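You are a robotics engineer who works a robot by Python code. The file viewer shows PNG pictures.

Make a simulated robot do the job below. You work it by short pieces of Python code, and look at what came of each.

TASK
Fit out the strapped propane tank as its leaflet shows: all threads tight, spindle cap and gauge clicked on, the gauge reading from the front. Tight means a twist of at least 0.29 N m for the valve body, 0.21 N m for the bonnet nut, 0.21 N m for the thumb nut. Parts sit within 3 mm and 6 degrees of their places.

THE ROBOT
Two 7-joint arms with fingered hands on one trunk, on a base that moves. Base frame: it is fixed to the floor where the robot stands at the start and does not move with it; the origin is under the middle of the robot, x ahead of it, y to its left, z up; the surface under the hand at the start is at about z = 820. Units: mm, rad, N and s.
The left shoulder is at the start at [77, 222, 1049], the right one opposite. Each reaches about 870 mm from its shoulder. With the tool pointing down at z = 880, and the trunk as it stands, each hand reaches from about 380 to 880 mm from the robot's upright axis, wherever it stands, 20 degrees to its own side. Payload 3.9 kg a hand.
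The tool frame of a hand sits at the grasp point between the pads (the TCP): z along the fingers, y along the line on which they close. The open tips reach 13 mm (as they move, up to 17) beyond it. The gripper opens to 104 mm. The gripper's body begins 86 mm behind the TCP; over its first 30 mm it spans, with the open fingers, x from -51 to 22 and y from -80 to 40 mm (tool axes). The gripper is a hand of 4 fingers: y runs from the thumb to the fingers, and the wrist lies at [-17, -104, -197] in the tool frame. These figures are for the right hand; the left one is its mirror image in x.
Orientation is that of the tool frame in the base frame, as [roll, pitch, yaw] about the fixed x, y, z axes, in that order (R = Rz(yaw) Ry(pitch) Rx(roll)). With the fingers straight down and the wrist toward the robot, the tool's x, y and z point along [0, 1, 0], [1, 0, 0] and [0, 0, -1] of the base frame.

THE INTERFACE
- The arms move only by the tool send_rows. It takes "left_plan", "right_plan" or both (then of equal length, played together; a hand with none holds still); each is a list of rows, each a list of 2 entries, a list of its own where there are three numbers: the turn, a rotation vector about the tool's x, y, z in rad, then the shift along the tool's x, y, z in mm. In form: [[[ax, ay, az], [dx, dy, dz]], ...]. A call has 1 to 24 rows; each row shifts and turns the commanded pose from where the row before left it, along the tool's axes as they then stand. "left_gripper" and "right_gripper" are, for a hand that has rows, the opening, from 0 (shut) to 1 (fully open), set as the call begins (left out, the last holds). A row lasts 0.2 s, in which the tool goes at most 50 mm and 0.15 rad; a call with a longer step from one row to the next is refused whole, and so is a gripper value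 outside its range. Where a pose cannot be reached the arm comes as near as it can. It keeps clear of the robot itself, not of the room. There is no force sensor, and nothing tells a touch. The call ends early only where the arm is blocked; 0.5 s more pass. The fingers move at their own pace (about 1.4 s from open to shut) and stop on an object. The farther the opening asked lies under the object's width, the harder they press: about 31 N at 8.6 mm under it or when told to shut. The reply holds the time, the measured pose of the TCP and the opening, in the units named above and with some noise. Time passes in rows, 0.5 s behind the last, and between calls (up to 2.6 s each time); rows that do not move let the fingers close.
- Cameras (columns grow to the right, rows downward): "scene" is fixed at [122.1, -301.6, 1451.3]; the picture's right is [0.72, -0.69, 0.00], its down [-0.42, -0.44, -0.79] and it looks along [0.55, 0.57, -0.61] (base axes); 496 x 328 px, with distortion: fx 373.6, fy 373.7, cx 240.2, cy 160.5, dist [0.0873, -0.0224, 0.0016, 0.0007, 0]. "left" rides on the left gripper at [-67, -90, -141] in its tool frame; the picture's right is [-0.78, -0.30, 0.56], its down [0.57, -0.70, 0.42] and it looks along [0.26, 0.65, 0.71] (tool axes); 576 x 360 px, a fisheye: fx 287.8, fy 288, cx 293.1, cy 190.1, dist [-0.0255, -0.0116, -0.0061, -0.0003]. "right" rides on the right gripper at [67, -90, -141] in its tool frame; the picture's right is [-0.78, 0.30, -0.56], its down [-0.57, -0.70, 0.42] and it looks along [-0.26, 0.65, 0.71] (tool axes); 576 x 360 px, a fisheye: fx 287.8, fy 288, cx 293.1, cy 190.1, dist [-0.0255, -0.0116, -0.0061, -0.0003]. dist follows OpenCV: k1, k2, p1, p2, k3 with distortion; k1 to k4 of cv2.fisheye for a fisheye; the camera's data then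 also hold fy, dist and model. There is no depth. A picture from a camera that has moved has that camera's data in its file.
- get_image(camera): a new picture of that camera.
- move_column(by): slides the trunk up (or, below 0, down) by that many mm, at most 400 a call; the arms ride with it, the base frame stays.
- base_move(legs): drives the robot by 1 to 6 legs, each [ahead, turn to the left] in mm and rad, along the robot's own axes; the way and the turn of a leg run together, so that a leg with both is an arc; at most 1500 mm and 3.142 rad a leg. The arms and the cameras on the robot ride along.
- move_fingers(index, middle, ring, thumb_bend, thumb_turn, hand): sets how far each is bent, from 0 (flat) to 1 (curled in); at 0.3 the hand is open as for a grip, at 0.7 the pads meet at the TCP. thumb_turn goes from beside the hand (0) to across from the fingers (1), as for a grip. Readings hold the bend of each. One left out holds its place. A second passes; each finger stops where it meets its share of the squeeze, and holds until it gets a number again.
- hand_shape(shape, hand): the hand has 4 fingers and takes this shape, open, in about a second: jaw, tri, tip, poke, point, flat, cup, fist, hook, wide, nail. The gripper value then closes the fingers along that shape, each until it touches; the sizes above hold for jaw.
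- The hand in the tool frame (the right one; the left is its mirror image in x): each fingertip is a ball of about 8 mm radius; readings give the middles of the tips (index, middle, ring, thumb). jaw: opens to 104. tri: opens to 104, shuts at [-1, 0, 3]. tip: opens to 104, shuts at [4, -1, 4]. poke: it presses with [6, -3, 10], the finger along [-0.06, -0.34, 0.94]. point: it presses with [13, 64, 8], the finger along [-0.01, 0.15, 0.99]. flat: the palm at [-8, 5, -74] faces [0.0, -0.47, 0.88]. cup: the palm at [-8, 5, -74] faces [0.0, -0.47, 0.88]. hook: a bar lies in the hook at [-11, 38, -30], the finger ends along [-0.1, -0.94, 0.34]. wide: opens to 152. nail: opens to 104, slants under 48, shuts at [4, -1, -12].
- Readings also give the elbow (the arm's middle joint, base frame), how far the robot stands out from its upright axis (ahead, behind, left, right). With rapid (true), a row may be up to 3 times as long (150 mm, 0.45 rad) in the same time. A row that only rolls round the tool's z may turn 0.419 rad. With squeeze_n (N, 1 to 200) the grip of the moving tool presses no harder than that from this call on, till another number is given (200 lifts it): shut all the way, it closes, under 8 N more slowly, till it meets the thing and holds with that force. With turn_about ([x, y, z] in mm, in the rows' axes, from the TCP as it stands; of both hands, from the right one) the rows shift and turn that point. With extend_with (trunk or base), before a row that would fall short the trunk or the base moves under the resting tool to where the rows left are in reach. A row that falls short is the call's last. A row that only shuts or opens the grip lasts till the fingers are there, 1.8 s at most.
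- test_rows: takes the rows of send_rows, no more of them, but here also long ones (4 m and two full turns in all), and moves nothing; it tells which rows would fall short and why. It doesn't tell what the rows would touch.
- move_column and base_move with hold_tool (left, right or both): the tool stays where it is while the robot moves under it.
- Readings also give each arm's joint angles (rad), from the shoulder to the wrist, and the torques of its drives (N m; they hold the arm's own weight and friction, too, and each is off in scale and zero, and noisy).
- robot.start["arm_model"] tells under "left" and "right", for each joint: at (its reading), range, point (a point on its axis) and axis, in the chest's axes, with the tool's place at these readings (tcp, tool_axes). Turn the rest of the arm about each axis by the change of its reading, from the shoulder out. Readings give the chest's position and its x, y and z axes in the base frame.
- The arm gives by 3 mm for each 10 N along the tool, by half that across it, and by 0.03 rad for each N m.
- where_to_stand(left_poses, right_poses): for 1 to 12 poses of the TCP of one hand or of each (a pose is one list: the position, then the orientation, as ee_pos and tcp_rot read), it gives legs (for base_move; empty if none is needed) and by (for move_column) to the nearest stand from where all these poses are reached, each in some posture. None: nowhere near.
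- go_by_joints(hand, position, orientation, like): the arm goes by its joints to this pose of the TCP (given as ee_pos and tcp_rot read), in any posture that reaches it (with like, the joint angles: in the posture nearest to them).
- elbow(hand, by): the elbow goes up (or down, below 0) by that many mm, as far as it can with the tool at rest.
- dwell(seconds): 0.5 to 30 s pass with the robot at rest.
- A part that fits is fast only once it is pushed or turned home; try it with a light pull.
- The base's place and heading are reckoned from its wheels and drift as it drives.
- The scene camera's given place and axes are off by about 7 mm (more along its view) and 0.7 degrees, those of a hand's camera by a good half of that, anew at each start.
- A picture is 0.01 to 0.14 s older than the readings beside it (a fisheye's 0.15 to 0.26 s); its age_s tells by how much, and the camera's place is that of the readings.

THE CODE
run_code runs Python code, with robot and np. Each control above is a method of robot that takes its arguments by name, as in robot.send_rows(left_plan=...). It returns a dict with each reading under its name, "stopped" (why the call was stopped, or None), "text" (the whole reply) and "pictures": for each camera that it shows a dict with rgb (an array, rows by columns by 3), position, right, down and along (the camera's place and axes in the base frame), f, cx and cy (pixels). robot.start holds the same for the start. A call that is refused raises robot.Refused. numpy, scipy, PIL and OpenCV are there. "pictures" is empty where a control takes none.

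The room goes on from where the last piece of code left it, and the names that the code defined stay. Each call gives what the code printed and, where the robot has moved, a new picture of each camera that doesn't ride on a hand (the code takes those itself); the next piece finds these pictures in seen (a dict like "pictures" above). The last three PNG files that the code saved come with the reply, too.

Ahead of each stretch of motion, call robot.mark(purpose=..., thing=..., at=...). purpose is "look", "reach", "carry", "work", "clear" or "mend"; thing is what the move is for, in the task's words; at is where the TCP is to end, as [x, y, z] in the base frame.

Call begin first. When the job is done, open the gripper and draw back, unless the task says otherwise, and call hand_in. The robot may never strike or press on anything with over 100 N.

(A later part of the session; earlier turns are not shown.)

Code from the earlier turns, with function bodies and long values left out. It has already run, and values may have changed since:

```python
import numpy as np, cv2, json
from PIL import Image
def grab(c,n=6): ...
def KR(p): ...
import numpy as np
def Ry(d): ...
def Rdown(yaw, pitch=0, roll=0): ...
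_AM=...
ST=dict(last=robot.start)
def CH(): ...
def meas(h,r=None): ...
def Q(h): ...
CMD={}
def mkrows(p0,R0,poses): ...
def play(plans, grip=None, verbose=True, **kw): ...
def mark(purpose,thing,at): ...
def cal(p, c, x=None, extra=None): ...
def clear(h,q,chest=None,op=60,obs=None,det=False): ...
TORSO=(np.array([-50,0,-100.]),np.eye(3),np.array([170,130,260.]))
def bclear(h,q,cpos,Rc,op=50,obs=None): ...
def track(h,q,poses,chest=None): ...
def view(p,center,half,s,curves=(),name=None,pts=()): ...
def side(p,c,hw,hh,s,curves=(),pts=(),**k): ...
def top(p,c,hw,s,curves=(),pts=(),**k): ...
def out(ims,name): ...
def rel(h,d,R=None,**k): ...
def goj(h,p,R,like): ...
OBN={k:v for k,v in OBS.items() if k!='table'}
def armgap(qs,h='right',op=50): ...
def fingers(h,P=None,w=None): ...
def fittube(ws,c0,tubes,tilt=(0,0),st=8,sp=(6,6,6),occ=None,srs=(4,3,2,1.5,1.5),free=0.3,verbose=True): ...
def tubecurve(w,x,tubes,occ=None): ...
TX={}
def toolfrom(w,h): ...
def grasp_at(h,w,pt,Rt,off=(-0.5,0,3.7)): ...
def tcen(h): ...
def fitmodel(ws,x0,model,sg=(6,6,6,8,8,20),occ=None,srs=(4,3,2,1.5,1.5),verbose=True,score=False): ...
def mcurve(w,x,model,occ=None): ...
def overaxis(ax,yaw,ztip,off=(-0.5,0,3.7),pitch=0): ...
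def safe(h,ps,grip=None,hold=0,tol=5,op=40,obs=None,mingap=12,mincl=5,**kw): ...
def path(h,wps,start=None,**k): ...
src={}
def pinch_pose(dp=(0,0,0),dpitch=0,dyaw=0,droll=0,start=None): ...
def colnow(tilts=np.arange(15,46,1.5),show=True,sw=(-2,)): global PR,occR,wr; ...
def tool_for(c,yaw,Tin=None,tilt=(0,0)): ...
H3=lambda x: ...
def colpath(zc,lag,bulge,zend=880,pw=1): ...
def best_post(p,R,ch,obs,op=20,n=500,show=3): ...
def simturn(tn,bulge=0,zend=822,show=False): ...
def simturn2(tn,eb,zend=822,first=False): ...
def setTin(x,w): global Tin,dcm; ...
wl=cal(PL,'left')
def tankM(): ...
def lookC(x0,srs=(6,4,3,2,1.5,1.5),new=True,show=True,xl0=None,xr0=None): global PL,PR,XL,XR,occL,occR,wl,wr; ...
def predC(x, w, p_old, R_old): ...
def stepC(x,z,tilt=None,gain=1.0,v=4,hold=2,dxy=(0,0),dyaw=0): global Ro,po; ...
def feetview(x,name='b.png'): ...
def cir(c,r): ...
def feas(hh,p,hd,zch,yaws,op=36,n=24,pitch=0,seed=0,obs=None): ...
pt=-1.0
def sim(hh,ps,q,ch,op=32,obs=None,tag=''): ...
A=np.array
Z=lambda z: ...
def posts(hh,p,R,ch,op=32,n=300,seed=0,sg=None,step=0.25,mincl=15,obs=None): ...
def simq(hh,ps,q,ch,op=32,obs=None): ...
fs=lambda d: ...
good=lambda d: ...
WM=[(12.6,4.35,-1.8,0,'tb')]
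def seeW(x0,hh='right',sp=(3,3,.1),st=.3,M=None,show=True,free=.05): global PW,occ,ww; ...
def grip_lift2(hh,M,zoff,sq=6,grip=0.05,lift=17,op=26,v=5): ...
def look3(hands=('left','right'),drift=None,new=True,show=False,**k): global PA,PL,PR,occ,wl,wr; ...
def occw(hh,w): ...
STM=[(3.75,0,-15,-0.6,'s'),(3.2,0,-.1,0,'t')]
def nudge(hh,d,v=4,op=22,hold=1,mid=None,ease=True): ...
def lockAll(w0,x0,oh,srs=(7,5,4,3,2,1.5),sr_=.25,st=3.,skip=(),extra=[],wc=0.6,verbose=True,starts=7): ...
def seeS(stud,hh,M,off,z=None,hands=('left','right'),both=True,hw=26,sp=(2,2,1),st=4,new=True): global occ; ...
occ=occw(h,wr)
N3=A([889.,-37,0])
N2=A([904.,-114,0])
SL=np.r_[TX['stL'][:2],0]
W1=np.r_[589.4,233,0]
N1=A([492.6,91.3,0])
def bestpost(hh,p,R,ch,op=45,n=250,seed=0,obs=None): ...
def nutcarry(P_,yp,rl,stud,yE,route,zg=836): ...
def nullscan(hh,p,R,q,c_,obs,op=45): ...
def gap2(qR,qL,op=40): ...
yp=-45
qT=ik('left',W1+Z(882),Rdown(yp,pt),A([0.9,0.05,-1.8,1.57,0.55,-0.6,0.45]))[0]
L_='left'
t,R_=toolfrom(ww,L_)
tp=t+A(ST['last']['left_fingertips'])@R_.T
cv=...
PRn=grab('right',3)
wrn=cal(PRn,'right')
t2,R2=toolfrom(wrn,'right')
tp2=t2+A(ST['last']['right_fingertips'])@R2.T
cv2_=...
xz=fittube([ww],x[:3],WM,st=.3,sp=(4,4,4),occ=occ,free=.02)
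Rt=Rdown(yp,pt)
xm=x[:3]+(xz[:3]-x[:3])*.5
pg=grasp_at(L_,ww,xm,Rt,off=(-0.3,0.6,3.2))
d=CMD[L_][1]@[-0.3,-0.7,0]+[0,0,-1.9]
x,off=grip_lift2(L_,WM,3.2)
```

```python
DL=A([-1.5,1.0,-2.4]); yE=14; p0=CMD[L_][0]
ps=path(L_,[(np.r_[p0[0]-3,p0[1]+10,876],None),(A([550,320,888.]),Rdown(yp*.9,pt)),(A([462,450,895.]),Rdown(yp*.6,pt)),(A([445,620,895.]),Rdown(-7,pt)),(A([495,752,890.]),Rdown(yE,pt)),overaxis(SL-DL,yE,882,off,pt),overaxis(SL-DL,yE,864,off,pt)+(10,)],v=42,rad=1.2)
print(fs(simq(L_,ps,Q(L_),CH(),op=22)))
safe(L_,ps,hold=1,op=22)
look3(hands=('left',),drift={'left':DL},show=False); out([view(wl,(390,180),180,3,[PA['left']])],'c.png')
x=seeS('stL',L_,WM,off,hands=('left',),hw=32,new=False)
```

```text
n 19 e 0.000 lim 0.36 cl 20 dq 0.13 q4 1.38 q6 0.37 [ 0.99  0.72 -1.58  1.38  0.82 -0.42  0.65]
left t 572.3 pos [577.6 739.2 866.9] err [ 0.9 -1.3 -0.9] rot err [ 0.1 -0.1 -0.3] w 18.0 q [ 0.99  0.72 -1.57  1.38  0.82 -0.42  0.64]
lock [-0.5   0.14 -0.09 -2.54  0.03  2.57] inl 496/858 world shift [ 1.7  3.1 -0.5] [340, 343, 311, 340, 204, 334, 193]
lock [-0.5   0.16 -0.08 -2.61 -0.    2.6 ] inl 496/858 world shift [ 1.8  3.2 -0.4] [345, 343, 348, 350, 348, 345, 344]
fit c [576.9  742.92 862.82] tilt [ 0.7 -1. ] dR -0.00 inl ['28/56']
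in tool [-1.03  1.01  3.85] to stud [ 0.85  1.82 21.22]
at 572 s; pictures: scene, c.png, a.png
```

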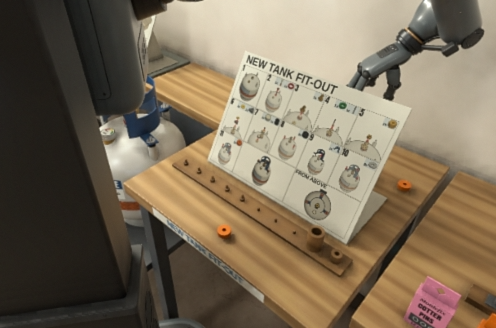

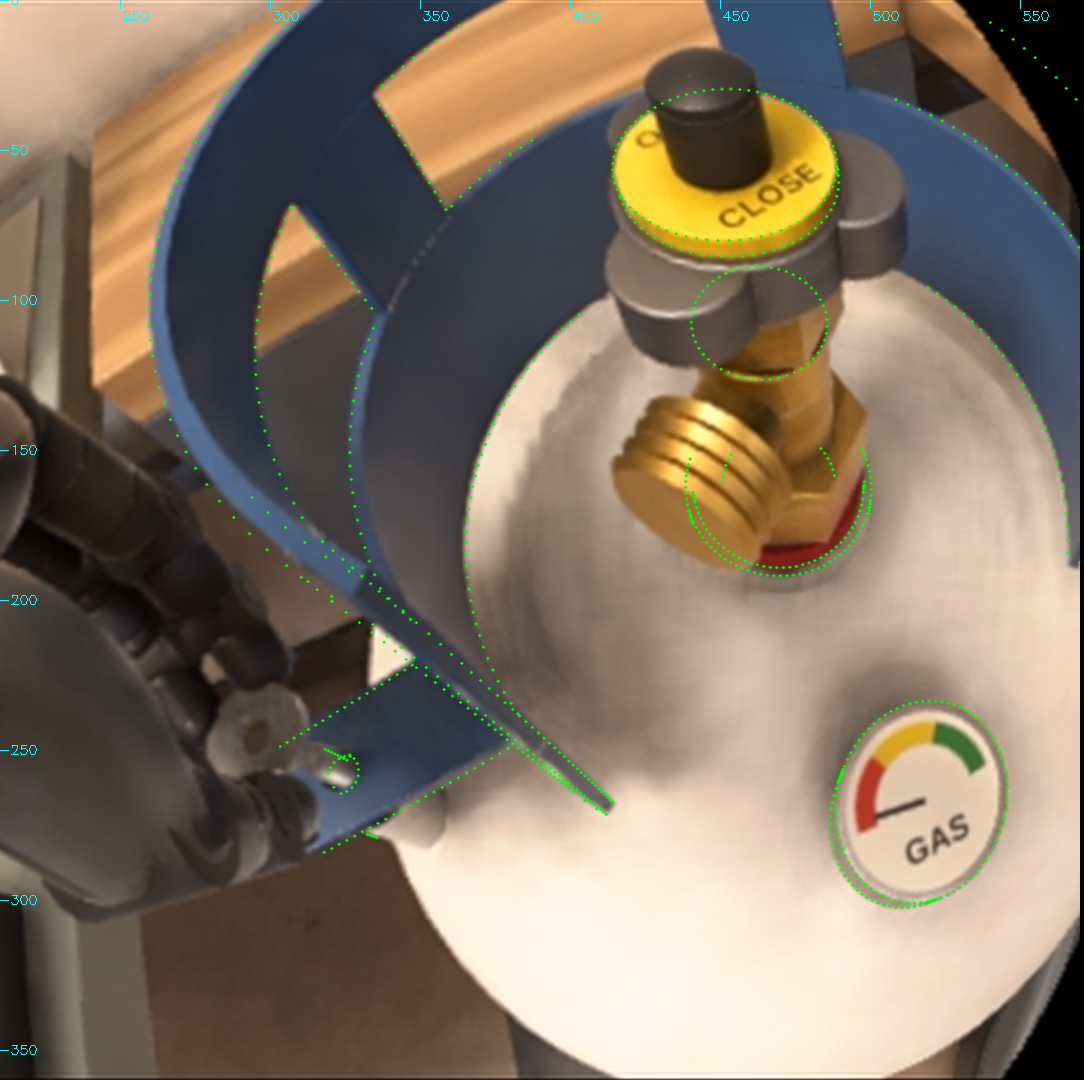

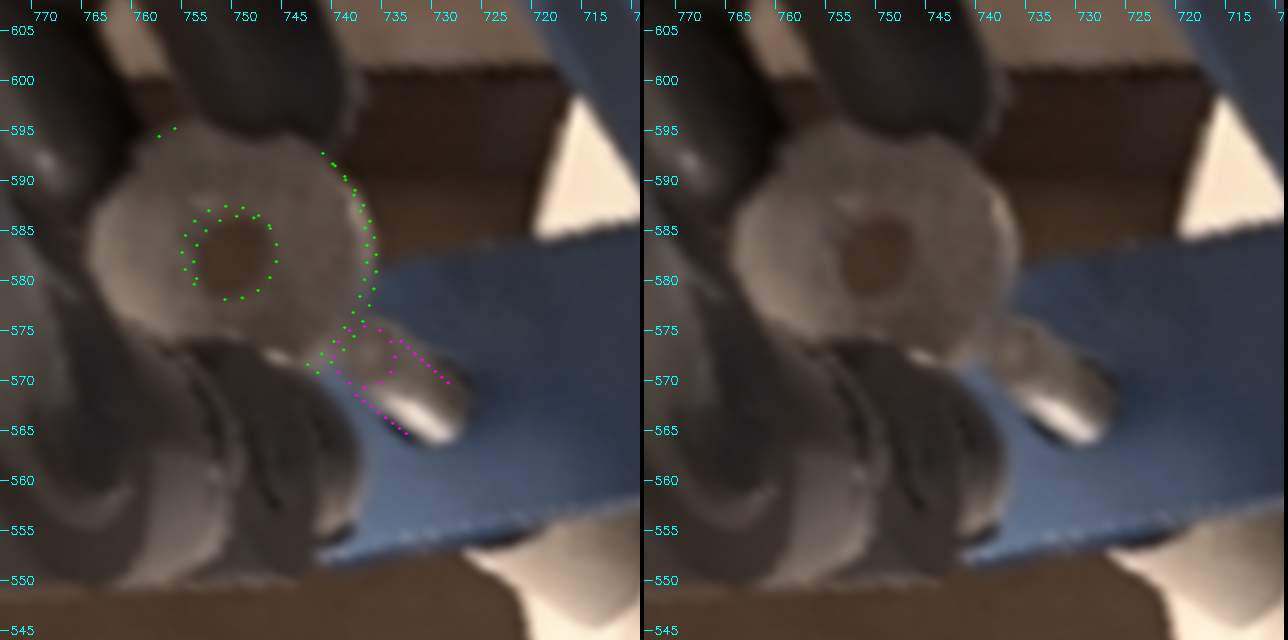

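```python
off=A([-0.9,1.0,3.85])
nudge(L_,[-0.45,-2.2,-16.5],v=5,mid=-9)
x=seeS('stL',L_,WM,off,hands=('left',),sp=(1,1,.5),hw=22)
```

```text
left t 573.6 pos [577.9 737.7 850.1] err [ 1.7 -0.6 -1.2] rot err [ 0.1 -0.1 -0.2] w 18.0 q [ 0.96  0.69 -1.57  1.33  0.8  -0.4   0.64]
lock [-0.38  0.14 -0.1  -2.2   1.17  1.66] inl 467/819 world shift [ 0.2  2.9 -0.5] [320, 323, 319, 323, 318, 320, 324]
fit c [576.84 740.56 846.94] tilt [ 1.1 -1.5] dR -0.00 inl ['30/56']
in tool [-1.01  1.12  3.81] to stud [ 0.79 -0.54  5.34]
at 574 s; pictures: scene, a.png
```

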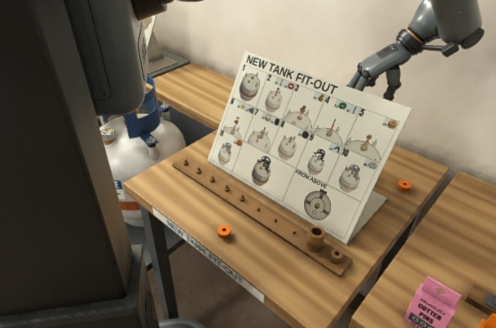

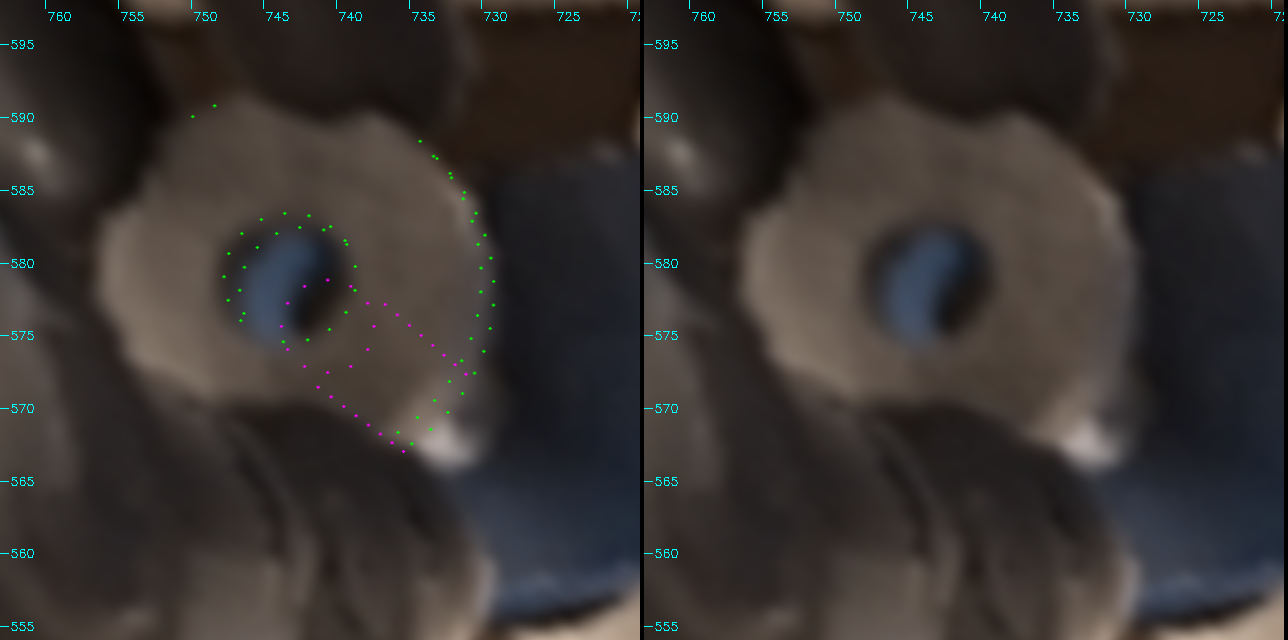

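```python
nudge(L_,[-0.5,0.2,-3.6],v=2.5)
x=seeS('stL',L_,WM,off,hands=('left',),sp=(1,1,.5),hw=20)
```

```text
left t 574.9 pos [575.8 738.9 847.5] err [ 0.1  0.4 -0.2] rot err [ 0.3 -0.2 -0.3] w 18.1 q [ 0.95  0.68 -1.57  1.32  0.79 -0.39  0.64]
lock [-0.3   0.2  -0.14 -1.59  2.11  2.68] inl 433/809 world shift [-0.1  3.2 -1.9] [285, 287, 289, 289, 287, 287, 286]
fit c [576.74 740.75 841.26] tilt [-0.5 -2.7] dR 0.00 inl ['37/51']
in tool [-0.77  1.48  3.7 ] to stud [ 0.69 -0.35 -0.34]
at 575 s; pictures: scene, a.png
```

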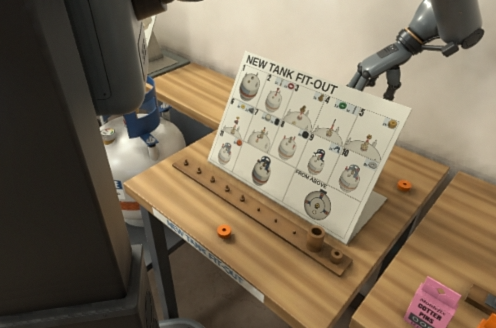

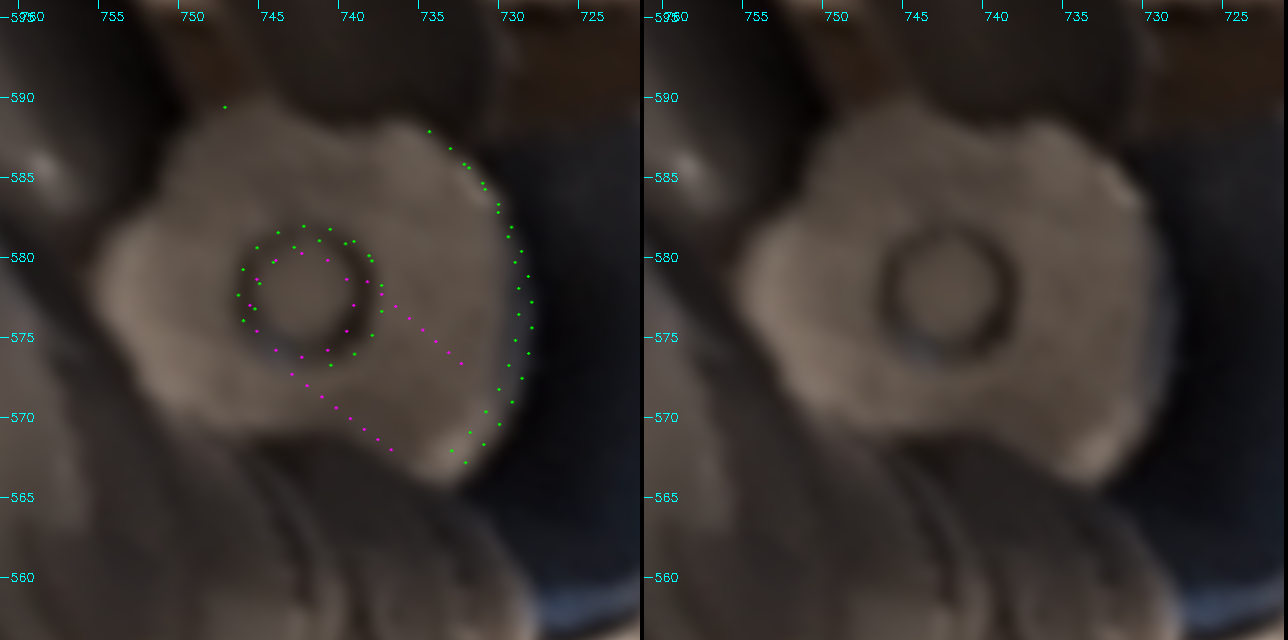

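```python
nudge(L_,[0,0,-7],v=3,hold=0); print(tcen(L_))
x=seeS('stL',L_,WM,off,hands=('left',),sp=(1,1,1),hw=20)
assert x[2]<837.5
mark('clear','washer',CMD[L_][0]+[0,0,35])
rel(L_,[0,0,0],grip=0.42,verbose=True); print(tcen(L_))
look3(hands=('left',)); occ=occw(L_,wl)
x=fittube([wl],np.r_[TX['stL'][:2],828.],WM,st=3,sp=(.5,.5,3),occ=None,free=.05)
c=np.r_[TX['stL'][:2],829]; out([top(wl,c,32,10,[tubecurve(wl,x,WM),tubecurve(wl,TX['stL'],STM)],tick=5),top(wl,c,32,10,[],tick=5,gain=.7)],'b.png')
```

```text
left t 575.9 pos [575.4 739.2 841.2] err [-0.3  0.7  0.5] rot err [ 0.3 -0.1 -0.2] w 18.7 q [ 0.94  0.67 -1.57  1.3   0.79 -0.38  0.64]
(array([-0.5,  1.4]), 18.2, array([4.2, 3.3, 1.5]))
lock [-0.08  0.27 -0.31 -0.82  2.33  2.33] inl 438/789 world shift [-0.5  2.5 -2.2] [249, 251, 246, 263, 212, 159, 252]
fit c [576.35 740.3  835.06] tilt [-0.7  0.8] dR 0.00 inl ['30/54']
in tool [-1.36  1.72  3.53] to stud [ 0.3  -0.8  -6.54]
left t 577.9 pos [575.9 738.4 840.9] err [ 0.2 -0.1  0.2] rot err [ 0.2 -0.1 -0.2] w 43.9 q [ 0.95  0.66 -1.57  1.29  0.8  -0.38  0.63]
(array([ 3.1, -0.2]), 31.2, array([4.4, 4. , 3.2]))
lock [-0.11  0.3  -0.32  0.13  2.68  2.73] inl 387/811 world shift [-0.7  2.  -3.2] [230, 221, 232, 248, 227, 227, 249]
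fit c [576.41 741.05 828.88] tilt [-0.1  0.6] dR -0.01 inl ['65/100']
at 578 s; pictures: scene, a.png, b.png
```

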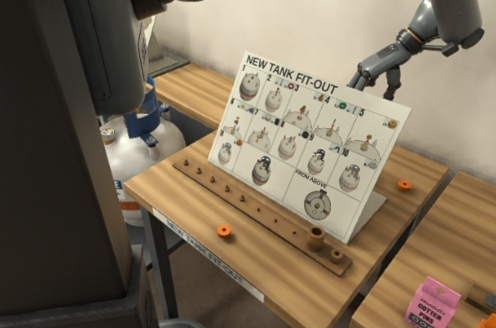

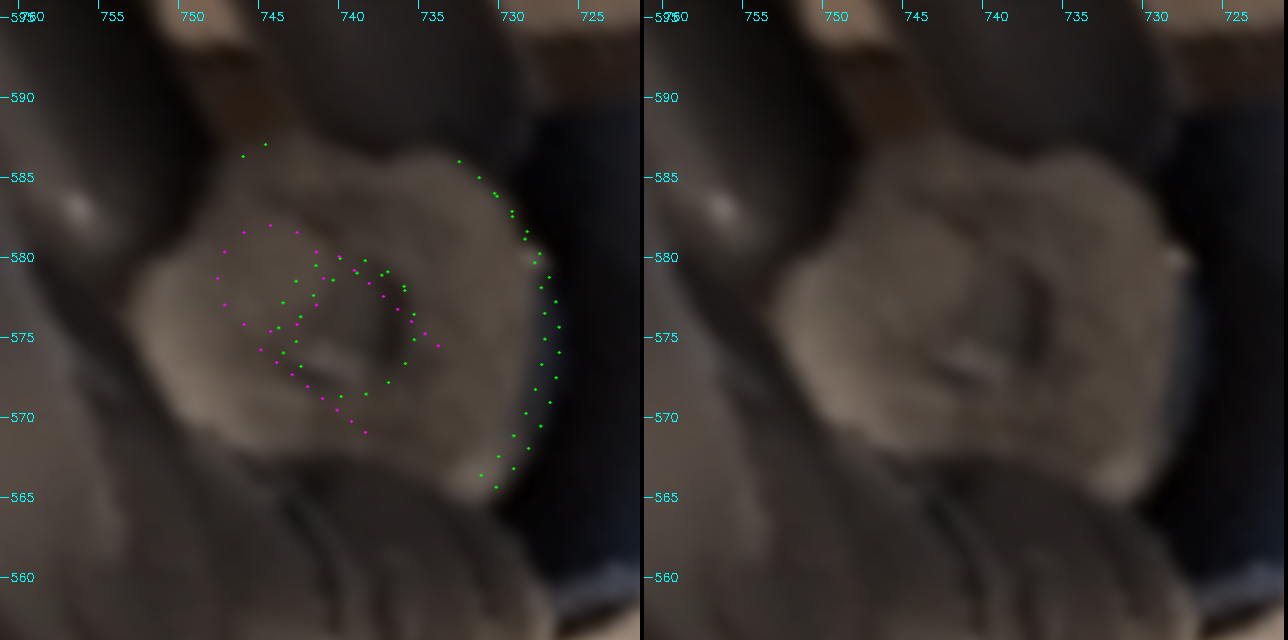

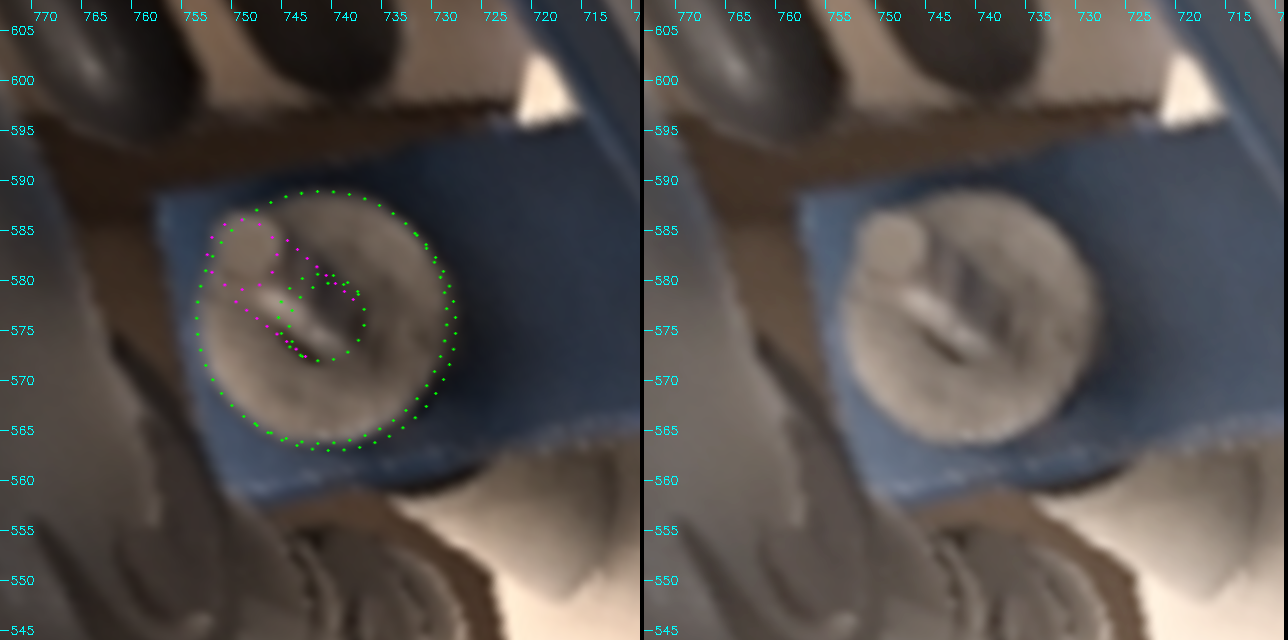

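```python
ch=CH(); Ls=[]
for rl in (0,-8):
  for yp in (-120,-105,-90,-75,-60):
    for q in posts(L_,N1+Z(836),Rdown(yp,pt,rl),ch,op=44,step=.25,mincl=8,n=400):
        R_=lambda f:Rdown(yp+(14-yp)*f,pt,rl)
        p2=path(L_,[(N1+Z(862),None,10),(A([505,200,890.]),R_(.1)),(A([490,400,900.]),R_(.45)),(A([445,620,900.]),R_(.8)),(A([495,752,893.]),R_(1)),(SL+Z(885),R_(1)),(SL+Z(845),R_(1))],start=(N1+Z(836),Rdown(yp,pt,rl)),v=42,rad=1.2)
        d=simq(L_,p2,q,ch,op=34); m_=_AM[L_]
        if d['e']<3e-3: print(rl,yp,q.round(2),'cl0 %d gap %d'%(bclear(L_,q[None],*ch,44,OBN)[0],armgap(q,L_)[0]),fs(d)); Ls.append((rl,yp,q,d))
```

```text
0 -105 [ 0.87 -0.28 -1.85  1.42  1.32 -0.89 -0.87] cl0 13 gap 192 n 24 e 0.000 lim 0.13 cl 13 dq 0.13 q4 1.29 q6 0.55 [ 0.76  0.61 -1.24  1.29  0.81 -0.55  0.34]
0 -105 [ 0.63 -0.28 -1.63  1.02 -1.85  1.06  1.77] cl0 24 gap 216 n 24 e 0.001 lim 0.09 cl 17 dq 0.14 q4 0.94 q6 0.57 [ 0.73  0.55 -0.97  0.94 -1.89  0.57  2.77]
0 -105 [ 0.44 -0.27 -1.47  1.04 -2.1   1.19  1.71] cl0 16 gap 216 n 24 e 0.001 lim 0.13 cl 17 dq 0.14 q4 0.95 q6 0.72 [ 0.58  0.42 -0.59  0.95 -2.17  0.72  2.66]
0 -105 [ 0.55 -0.27 -1.56  1.03 -1.96  1.12  1.75] cl0 24 gap 216 n 24 e 0.001 lim 0.13 cl 17 dq 0.14 q4 0.94 q6 0.64 [ 0.66  0.5  -0.8   0.94 -2.01  0.64  2.73]
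0 -90 [ 0.97 -0.27 -1.91  1.14 -1.53  0.64  2.14] cl0 14 gap 214 n 23 e 0.001 lim 0.03 cl -6 dq 0.14 q4 0.94 q6 0.22 [ 1.05  0.64 -1.67  0.94 -1.27  0.28  2.78]
0 -90 [ 0.83 -0.23 -1.8   1.15 -1.72  0.76  2.13] cl0 14 gap 214 n 23 e 0.001 lim 0.03 cl -6 dq 0.21 q4 0.93 q6 0.38 [ 0.84  0.6  -1.22  0.93 -1.7   0.47  2.81]
0 -90 [ 0.37 -0.18 -1.45  1.19 -2.22  1.09  1.97] cl0 8 gap 214 n 23 e 0.001 lim 0.23 cl -6 dq 0.14 q4 0.95 q6 0.73 [ 0.58  0.41 -0.58  0.95 -2.17  0.73  2.65]
0 -90 [ 0.55 -0.18 -1.58  1.17 -2.04  0.97  2.05] cl0 14 gap 214 n 23 e 0.001 lim 0.12 cl -6 dq 0.14 q4 0.94 q6 0.61 [ 0.69  0.53 -0.88  0.94 -1.95  0.61  2.75]
0 -75 [ 1.01 -0.24 -1.91  1.25 -1.81  0.53  2.65] cl0 12 gap 213 n 23 e 0.001 lim 0.03 cl -10 dq 0.15 q4 0.93 q6 0.42 [ 0.84  0.61 -1.22  0.93 -1.7   0.47  2.81]
0 -75 [ 0.62 -0.13 -1.65  1.29 -2.14  0.82  2.45] cl0 12 gap 213 n 23 e 0.001 lim 0.07 cl -10 dq 0.14 q4 0.93 q6 0.54 [ 0.77  0.57 -1.06  0.93 -1.82  0.54  2.79]
0 -75 [ 0.46 -0.11 -1.54  1.3  -2.26  0.92  2.35] cl0 12 gap 213 n 23 e 0.001 lim 0.15 cl -10 dq 0.14 q4 0.94 q6 0.63 [ 0.67  0.51 -0.82  0.94 -2.    0.63  2.73]
0 -75 [ 0.53 -0.11 -1.59  1.3  -2.21  0.87  2.4 ] cl0 12 gap 213 n 23 e 0.001 lim 0.11 cl -10 dq 0.14 q4 0.94 q6 0.59 [ 0.72  0.54 -0.93  0.94 -1.91  0.59  2.76]
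-8 -90 [ 0.93 -0.28 -1.88  1.42  1.35 -0.79 -0.57] cl0 18 gap 196 n 23 e 0.000 lim 0.13 cl 9 dq 0.14 q4 1.24 q6 0.41 [ 0.92  0.65 -1.44  1.24  1.23 -0.41  0.23]
-8 -90 [ 0.66 -0.23 -1.76  1.41  1.14 -1.   -0.66] cl0 9 gap 200 n 23 e 0.001 lim 0.17 cl 9 dq 0.14 q4 1.22 q6 0.62 [ 0.71  0.56 -1.05  1.22  1.07 -0.62  0.04]
-8 -90 [ 0.65 -0.27 -1.64  1.02 -1.81  1.    2.04] cl0 27 gap 222 n 23 e 0.001 lim 0.14 cl 9 dq 0.15 q4 0.82 q6 0.58 [ 0.75  0.54 -1.02  0.82 -1.53  0.58  2.54]
-8 -90 [ 0.43 -0.26 -1.45  1.04 -2.1   1.15  1.98] cl0 15 gap 222 n 23 e 0.001 lim 0.15 cl 9 dq 0.15 q4 0.82 q6 0.74 [ 0.62  0.41 -0.6   0.82 -1.91  0.74  2.51]
-8 -90 [ 0.51 -0.26 -1.51  1.03 -2.    1.1   2.01] cl0 27 gap 222 n 23 e 0.001 lim 0.15 cl 9 dq 0.15 q4 0.82 q6 0.69 [ 0.66  0.46 -0.75  0.82 -1.78  0.69  2.53]
-8 -75 [ 0.96 -0.25 -1.9   1.15 -1.57  0.61  2.43] cl0 20 gap 220 n 23 e 0.001 lim 0.16 cl 0 dq 0.14 q4 0.85 q6 0.31 [ 0.94  0.61 -1.51  0.85 -1.01  0.4   2.45]
-8 -75 [ 0.76 -0.2  -1.74  1.16 -1.81  0.77  2.41] cl0 20 gap 220 n 23 e 0.001 lim 0.21 cl 0 dq 0.15 q4 0.83 q6 0.48 [ 0.84  0.58 -1.25  0.83 -1.31  0.5   2.52]
-8 -75 [ 0.41 -0.16 -1.47  1.19 -2.19  1.02  2.27] cl0 17 gap 220 n 23 e 0.001 lim 0.25 cl 0 dq 0.14 q4 0.82 q6 0.72 [ 0.64  0.43 -0.67  0.82 -1.85  0.72  2.52]
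-8 -75 [ 0.54 -0.16 -1.57  1.18 -2.05  0.93  2.33] cl0 20 gap 220 n 23 e 0.001 lim 0.24 cl 0 dq 0.15 q4 0.82 q6 0.63 [ 0.71  0.5  -0.89  0.82 -1.65  0.63  2.54]
-8 -60 [ 0.63 -0.1  -1.65  1.3  -2.17  0.77  2.77] cl0 15 gap 219 n 23 e 0.001 lim 0.06 cl -15 dq 0.15 q4 0.82 q6 0.54 [ 0.78  0.55 -1.1   0.82 -1.46  0.55  2.54]
-8 -60 [ 0.48 -0.08 -1.55  1.31 -2.27  0.86  2.67] cl0 15 gap 219 n 23 e 0.001 lim 0.18 cl -15 dq 0.15 q4 0.82 q6 0.63 [ 0.71  0.5  -0.89  0.82 -1.66  0.63  2.54]
-8 -60 [ 0.53 -0.09 -1.59  1.31 -2.24  0.83  2.7 ] cl0 15 gap 219 n 23 e 0.001 lim 0.14 cl -15 dq 0.15 q4 0.82 q6 0.61 [ 0.73  0.52 -0.96  0.82 -1.59  0.61  2.54]
at 578 s; pictures: none, as the robot has not moved
```

```python
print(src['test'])
p0=CMD[L_][0]
for yp,rl in ((-105,0),(-100,-3),(-97,0)):
    R_=lambda f:Rdown(14+(yp-14)*f,pt,rl*f)
    ps=path(L_,[(p0+[0,0,22],None,12),(p0+[-12,15,48],None),(A([490,752,895.]),R_(0)),(A([440,620,905.]),R_(.2)),(A([490,410,905.]),R_(.6)),(A([508,210,895.]),R_(.93)),(N1+Z(876),R_(1)),(N1+Z(836),R_(1))],v=45,rad=1.2)
    d=simq(L_,ps,Q(L_),ch,op=44); print(yp,rl,fs(d))
    sub=ps[1::2]+[ps[-1]]; r=robot.test_rows(left_plan=mkrows(*CMD[L_],sub)); print(r['text'][:500])
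```

```text
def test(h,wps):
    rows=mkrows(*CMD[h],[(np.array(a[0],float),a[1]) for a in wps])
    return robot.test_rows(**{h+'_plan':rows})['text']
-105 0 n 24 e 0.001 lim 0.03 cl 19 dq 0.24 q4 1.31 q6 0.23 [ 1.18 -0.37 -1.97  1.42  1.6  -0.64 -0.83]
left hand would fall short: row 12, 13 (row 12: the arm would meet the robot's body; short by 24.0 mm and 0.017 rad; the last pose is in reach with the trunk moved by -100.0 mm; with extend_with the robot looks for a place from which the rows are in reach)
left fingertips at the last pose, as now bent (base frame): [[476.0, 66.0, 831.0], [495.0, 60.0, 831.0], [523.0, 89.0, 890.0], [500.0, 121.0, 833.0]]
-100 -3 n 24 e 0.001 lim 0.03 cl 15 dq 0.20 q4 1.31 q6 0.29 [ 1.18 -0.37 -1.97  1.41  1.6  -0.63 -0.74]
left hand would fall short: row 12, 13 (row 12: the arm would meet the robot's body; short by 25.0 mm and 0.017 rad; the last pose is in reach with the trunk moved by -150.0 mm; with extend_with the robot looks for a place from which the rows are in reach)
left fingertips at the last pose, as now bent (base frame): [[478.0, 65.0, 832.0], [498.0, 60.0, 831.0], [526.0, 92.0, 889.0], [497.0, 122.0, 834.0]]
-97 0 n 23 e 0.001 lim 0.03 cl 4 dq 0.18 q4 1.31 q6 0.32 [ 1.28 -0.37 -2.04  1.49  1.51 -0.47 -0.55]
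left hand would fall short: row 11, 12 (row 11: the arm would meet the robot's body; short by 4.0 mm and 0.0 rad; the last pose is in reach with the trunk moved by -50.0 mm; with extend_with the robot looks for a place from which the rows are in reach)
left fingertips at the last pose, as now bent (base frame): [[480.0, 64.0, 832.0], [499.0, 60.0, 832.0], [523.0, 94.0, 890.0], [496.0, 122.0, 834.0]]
at 578 s; pictures: scene
```

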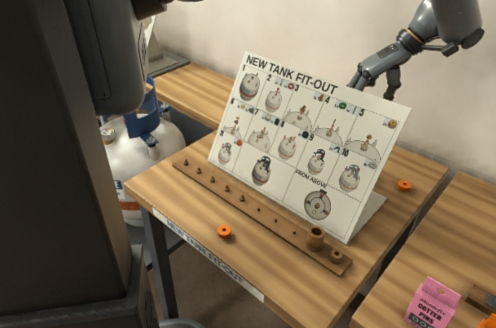

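```python
def test_n1(yp,rl,dz,pt_=pt):
    R_=lambda f:Rdown(14+(yp-14)*f,pt+(pt_-pt)*f,rl*f); U=Z(dz)
    ps=path(L_,[(p0+[0,0,22],None,12),(p0+[-12,15,48]+U,None),(A([490,752,895.])+U,R_(0)),(A([440,620,905.])+U,R_(.2)),(A([490,410,905.])+U,R_(.6)),(A([508,210,895.])+U,R_(.93)),(N1+Z(876)+U,R_(1)),(N1+Z(830)+U,R_(1))],v=45,rad=1.2)
    d=simq(L_,ps,Q(L_),ch,op=44); sub=ps[1::2]+[ps[-1]]; r=robot.test_rows(left_plan=mkrows(*CMD[L_],sub)); t=r['text'].split('\n')[0]
    print(dz,yp,rl,'lim %.2f cl %d'%(d['lim'],d['cl']),d['q'].round(2),t[:150])
for dz in (0,50,100):
    for yp,rl in ((-90,0),(-80,0),(-70,0),(-85,-6),(-70,-6)): test_n1(yp,rl,dz)
```

```text
0 -90 0 lim 0.05 cl -2 [ 1.25 -0.35 -2.09  1.51  1.27 -0.4  -0.25] every row is in reach
0 -80 0 lim 0.16 cl -17 [ 1.06 -0.24 -2.07  1.55  0.91 -0.51  0.03] every row is in reach
0 -70 0 lim 0.24 cl -30 [ 0.89 -0.16 -2.04  1.58  0.64 -0.62  0.22] every row is in reach
0 -85 -6 lim 0.05 cl 6 [ 1.22 -0.35 -2.05  1.47  1.42 -0.45 -0.29] left hand would fall short: row 11, 12 (row 11: the arm would meet the robot's body; short by 4.0 mm and 0.0 rad; the last pose is in reach with the t
0 -70 -6 lim 0.20 cl -15 [ 0.98 -0.2  -2.03  1.55  0.88 -0.56  0.16] every row is in reach
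50 -90 0 lim 0.15 cl -2 [ 1.26 -0.25 -1.95  1.67  1.2  -0.55 -0.21] every row is in reach
50 -80 0 lim 0.21 cl -14 [ 1.13 -0.19 -1.97  1.71  0.91 -0.61  0.07] every row is in reach
50 -70 0 lim 0.22 cl -26 [ 0.99 -0.13 -1.97  1.74  0.67 -0.7   0.28] every row is in reach
50 -85 -6 lim 0.14 cl 6 [ 1.25 -0.26 -1.93  1.63  1.32 -0.58 -0.2 ] every row is in reach
50 -70 -6 lim 0.24 cl -12 [ 1.06 -0.16 -1.95  1.7   0.88 -0.65  0.22] every row is in reach
100 -90 0 lim 0.13 cl -2 [ 1.32 -0.19 -1.84  1.79  1.21 -0.64 -0.16] left hand would fall short: row 12 (row 12: the arm would meet the robot's body; short by 6.0 mm and 0.0 rad; another posture of the arm reaches the l
100 -80 0 lim 0.12 cl -11 [ 1.22 -0.15 -1.87  1.84  0.94 -0.69  0.12] left hand would fall short: row 11, 12, 13 (row 11: the arm would meet the robot's body; short by 18.0 mm and 0.017 rad; another posture of the arm re
100 -70 0 lim 0.11 cl -22 [ 1.11 -0.12 -1.89  1.87  0.72 -0.77  0.35] left hand would fall short: row 11, 12, 13 (row 11: the arm would meet the robot's body; short by 28.0 mm and 0.017 rad; another posture of the arm re
100 -85 -6 lim 0.14 cl 5 [ 1.31 -0.2  -1.82  1.76  1.3  -0.66 -0.13] left hand would fall short: row 12 (row 12: the arm would meet the robot's body; short by 6.0 mm and 0.0 rad; the last pose is in reach with the trunk
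100 -70 -6 lim 0.12 cl -9 [ 1.16 -0.13 -1.86  1.83  0.91 -0.71  0.29] left hand would fall short: row 11 (row 11: the arm would meet the robot's body; short by 4.0 mm and 0.0 rad; another posture of the arm reaches the l
at 578 s; pictures: scene
```

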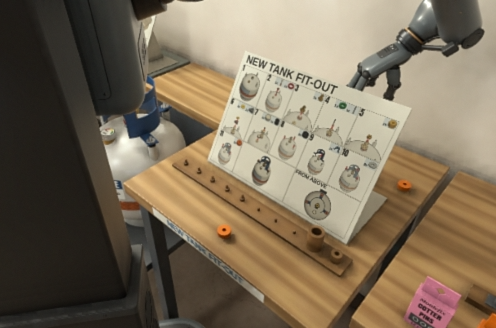

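```python
print(TORSO)
yp=-87; R_=lambda f:Rdown(14+(yp-14)*f,pt)
ps=path(L_,[(p0+[0,0,22],None,12),(p0+[-12,15,48],None),(A([490,752,895.]),R_(0)),(A([440,620,905.]),R_(.2)),(A([495,410,905.]),R_(.65)),(A([520,215,895.]),R_(1)),(N1+[2,0,874],R_(1))],v=45,rad=1.2)
qs=A([a for a,e in track(L_,Q(L_),ps)]); print([round(clear(L_,q,None,44,OBN)) for q in qs],bclear(L_,qs,*ch,44,OBN).round(),armgap(qs,L_).min())
r=robot.test_rows(left_plan=mkrows(*CMD[L_],ps)); print(r['text'].split('\n')[0]); assert 'every row' in r['text']
mark('reach','thumb nut',N1+Z(836))
r=play({L_:ps+[ps[-1]]}); assert not r['stopped']
PW=grab('left',4); ww=cal(PW,'left'); Image.fromarray(cv2.resize(PW['rgb'],None,fx=2,fy=2,interpolation=cv2.INTER_CUBIC)).save('c.png')
out([top(ww,N1+Z(834),32,10,[],tick=5),side(ww,N1+Z(827),32,32,10,[],tick=5)],'a.png')
```

```text
(array([ -50.,    0., -100.]), array([[1., 0., 0.],
       [0., 1., 0.],
       [0., 0., 1.]]), array([170., 130., 260.]))
[19, 23, 28, 38, 36, 24, 35, 51, 56, 41, 30, 42, 69, 95, 122, 126, 122, 120, 120, 122, 126, 133, 136] [ 19.  23.  28.  38.  36.  24.  35.  51.  56.  41.  30.  42.  69.  95. 122. 126. 108.  88.  82.  57.  20.   3.  -1.] 168.96414676994453
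every row is in reach
left t 583.2 pos [493.8  90.5 874.3] err [-0.8 -0.8  0.3] rot err [0.1 0.2 0. ] w 43.9 q [ 1.03 -0.2  -1.91  1.65  1.06 -0.71 -0.26]
at 583 s; pictures: scene, c.png, a.png
```

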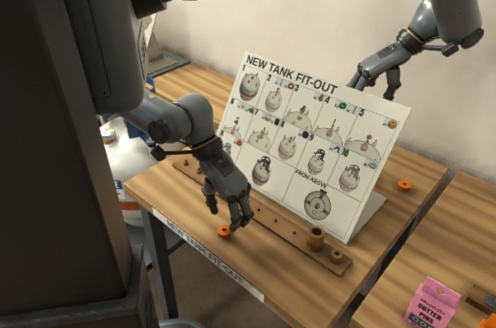

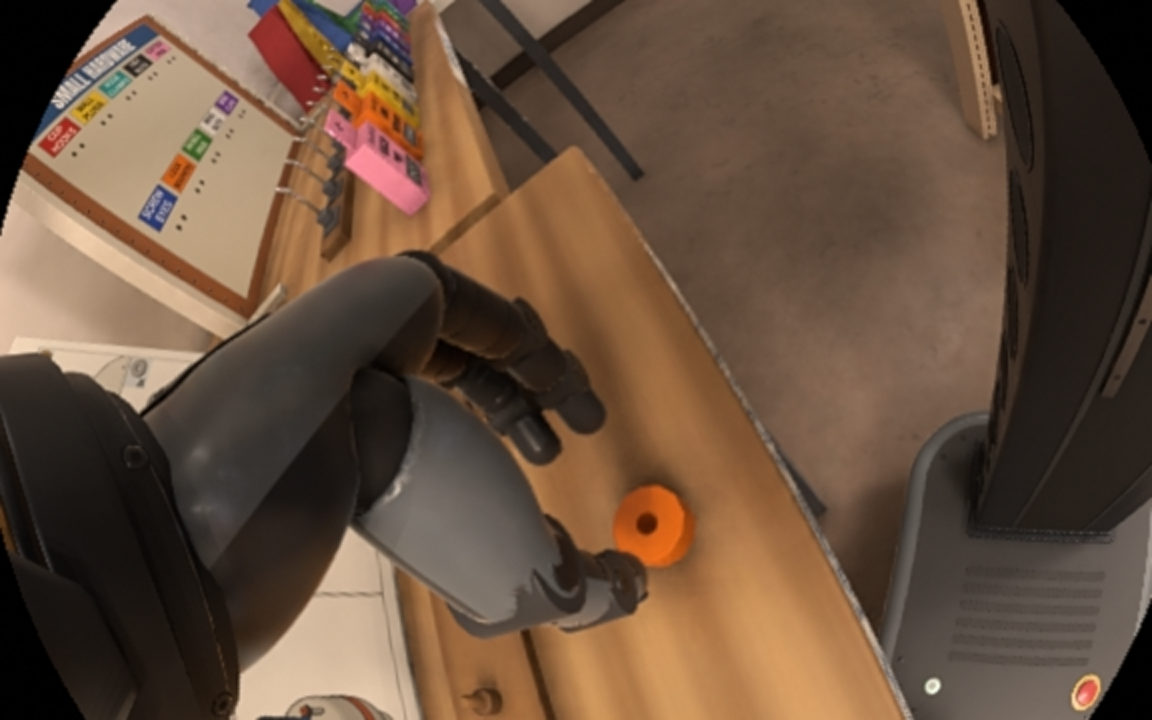

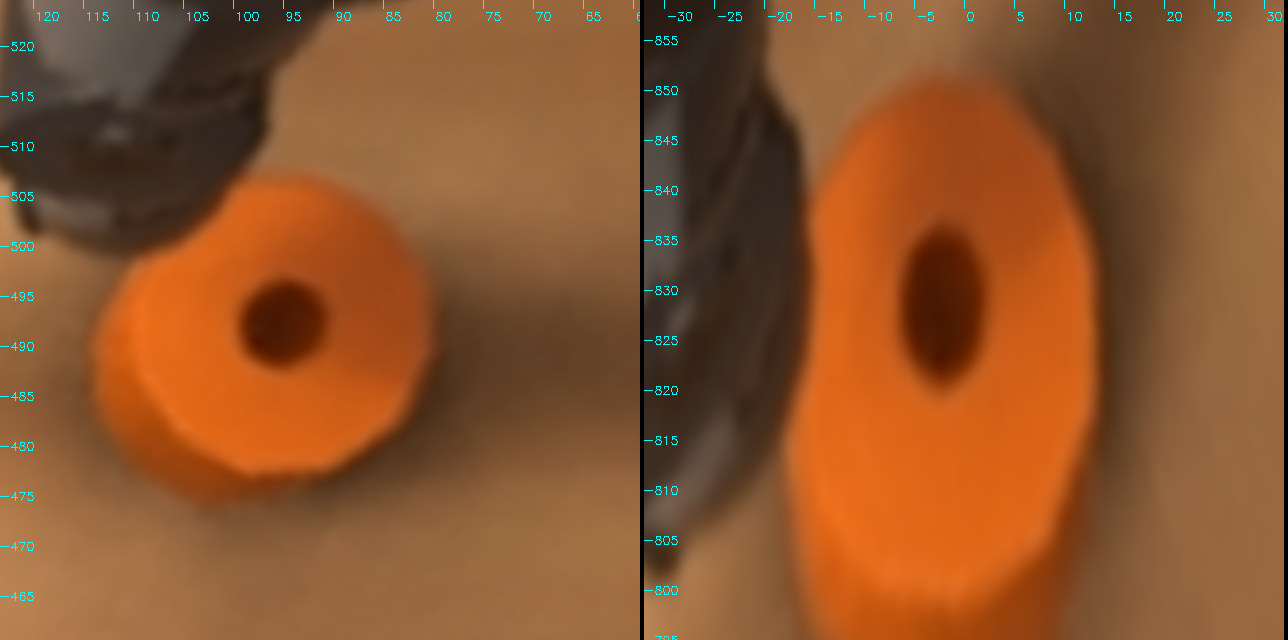

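```python
def NUT(H=14.,R=15.2,fl='tb'):
    a=np.radians(np.arange(12)*30); return [('p',np.c_[R*np.cos(a),R*np.sin(a)],-H,0,fl),('c',4.3,0,-.2,0,'t')]
occ=fingers(L_,PW)
for H in (12,13,14,15,16):
    rs=[fitmodel([ww],[492.3,95,820+H,0,0,y],NUT(H),sg=(3,3,3,.2,.2,10),occ=occ,score=True,verbose=False) for y in (0,8,15,23)]
    x,s=max(rs,key=lambda a:a[1]); print(H,x.round(2),round(s))
NM=NUT(14.)
rs=[fitmodel([ww],[492.3,95,834,0,0,y],NM,sg=(3,3,3,.2,.2,10),occ=occ,score=True,verbose=False) for y in (0,8,15,23)]; xn,s=max(rs,key=lambda a:a[1])
out([top(ww,xn[:3],28,14,[mcurve(ww,xn,NM,occ)],tick=5,gain=.8)],'b.png')
```

```text
12 [492.43  94.74 833.24  -0.01   0.01  17.93] 59
13 [492.36  94.83 833.47  -0.02   0.02  -7.01] 54
14 [492.22  94.89 833.72  -0.01   0.02  15.19] 49
15 [491.96  95.37 834.54  -0.     0.01  18.81] 47
16 [491.7   95.67 835.23  -0.     0.01  15.51] 47
at 583 s; pictures: b.png
```

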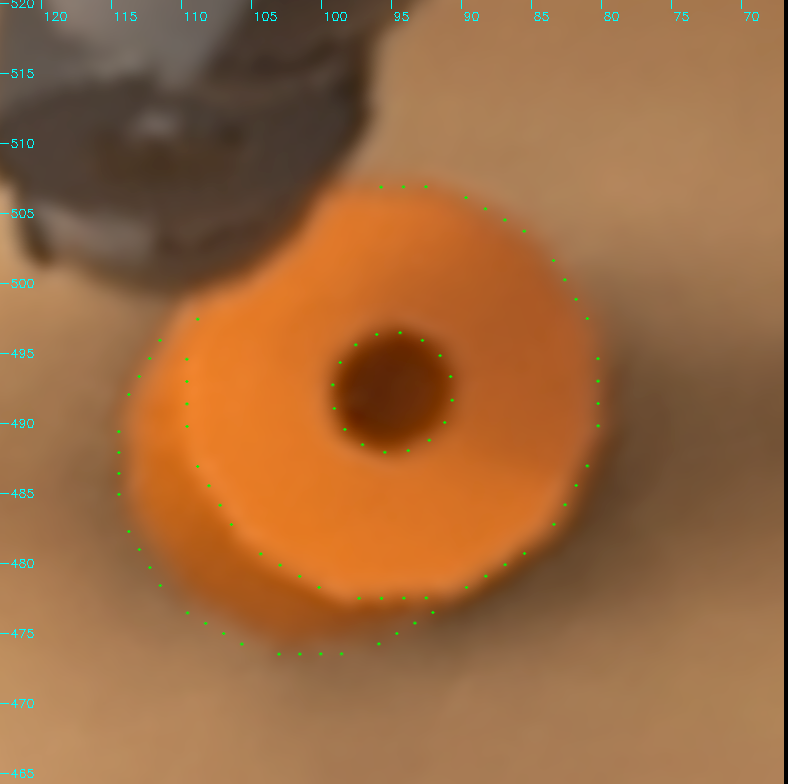

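```python
NM=NUT(11.8,15.3)
def seeN(x0,hh,sg=(3,3,3,.2,.2,10),yaws=(0,8,15,23),show=True,new=True,w=None):
    global PW,ww,occ
    if w is None:
        if new: PW=grab(hh,4)
        ww=cal(PW,hh); occ=fingers(hh,PW)
    else: ww=w; occ=occw(hh,w)
    rs=[fitmodel([ww],np.r_[x0[:3],0,0,y],NM,sg=sg,occ=occ,score=True,verbose=False) for y in yaws]; x,s=max(rs,key=lambda a:a[1])
    t,R_=toolfrom(ww,hh); o=R_.T@(x[:3]-t); print('nut',x.round(2),'score %d'%s,'in tool',o.round(2),'tcp',t.round(1))
    if show: out([top(ww,x[:3],32,10,[mcurve(ww,x,NM,occ)],tick=5,gain=.8)],'b.png')
    return x,o
xn,o=seeN([492.4,94.7,832],L_,new=False,show=False)
Rt=Rdown(yp,pt); pg=grasp_at(L_,ww,np.r_[xn[:2],xn[2]-2.0],Rt,off=(-0.3,0.8,3.7)); print(pg)
ps=path(L_,[(pg+[0,0,18],Rt),(pg,Rt,6)],v=14); r=robot.test_rows(left_plan=mkrows(*CMD[L_],ps)); print(r['text'].split('\n')[0]); assert 'every row' in r['text']
r=play({L_:ps+[ps[-1]]})
xn,o=seeN(xn,L_)
```

```text
nut [492.66  94.5  832.68  -0.01   0.01  17.71] score 59 in tool [-0.59 -0.95 41.76] tcp [493.4  92.8 874.4]
[494.07942811  93.77952921 833.98539523]
every row is in reach
left t 584.8 pos [494.   92.6 833.9] err [-0.1 -1.2 -0.1] rot err [0.1 0.1 0. ] w 43.9 q [ 0.76 -0.17 -1.87  1.53  0.98 -0.81 -0.46]
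nut [491.92  93.54 833.65  -0.    -0.    15.79] score 47 in tool [-0.46  1.2   0.64] tcp [492.3  94.7 834.3]
at 585 s; pictures: scene, b.png
```

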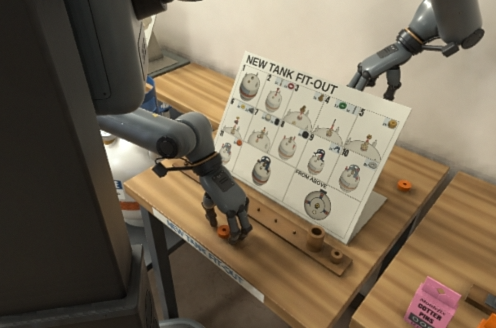

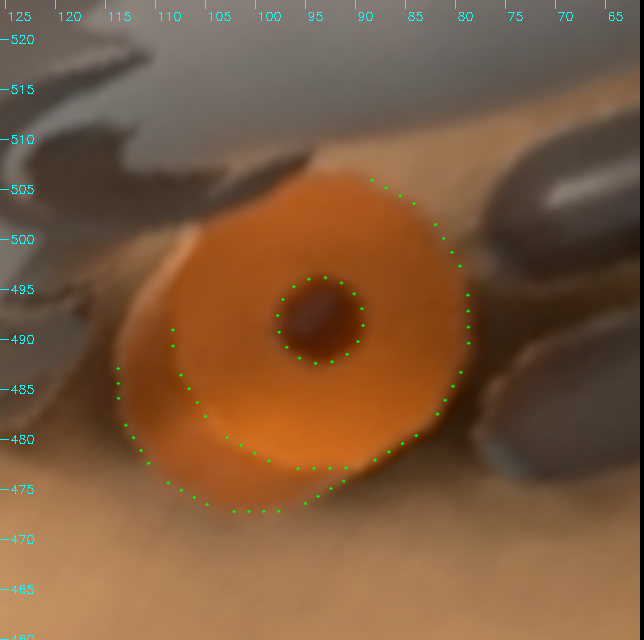

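```python
mark('carry','thumb nut',SL+Z(846))
rel(L_,[0,0,0],grip=0.05,squeeze_n=8,verbose=False); print(tcen(L_))
p0=CMD[L_][0].copy(); r=play({L_:path(L_,[(p0+[1,2,20],None,7)])+[(p0+[1,2,20],CMD[L_][1])]}); print(tcen(L_))
t,R_=meas(L_); xn,off=seeN(t+R_@[-0.5,1,1.2],L_,sg=(3,3,2,4,4,10))
```

```text
(array([ 1.6, -0.6]), 20.3, array([5.3, 4.3, 3. ]))
left t 587.3 pos [493.5  95.  853.7] err [-1.6 -0.8 -0.3] rot err [ 0.   0.1 -0. ] w 20.2 q [ 0.65 -0.13 -1.79  1.59  0.91 -0.94 -0.52]
(array([ 1.6, -0.6]), 20.3, array([5.3, 4.3, 3. ]))
nut [493.08  95.34 852.27  -0.09  -0.47  12.93] score 24 in tool [0.87 0.63 1.63] tcp [492.2  95.9 853.9]
at 587 s; pictures: scene, b.png
```

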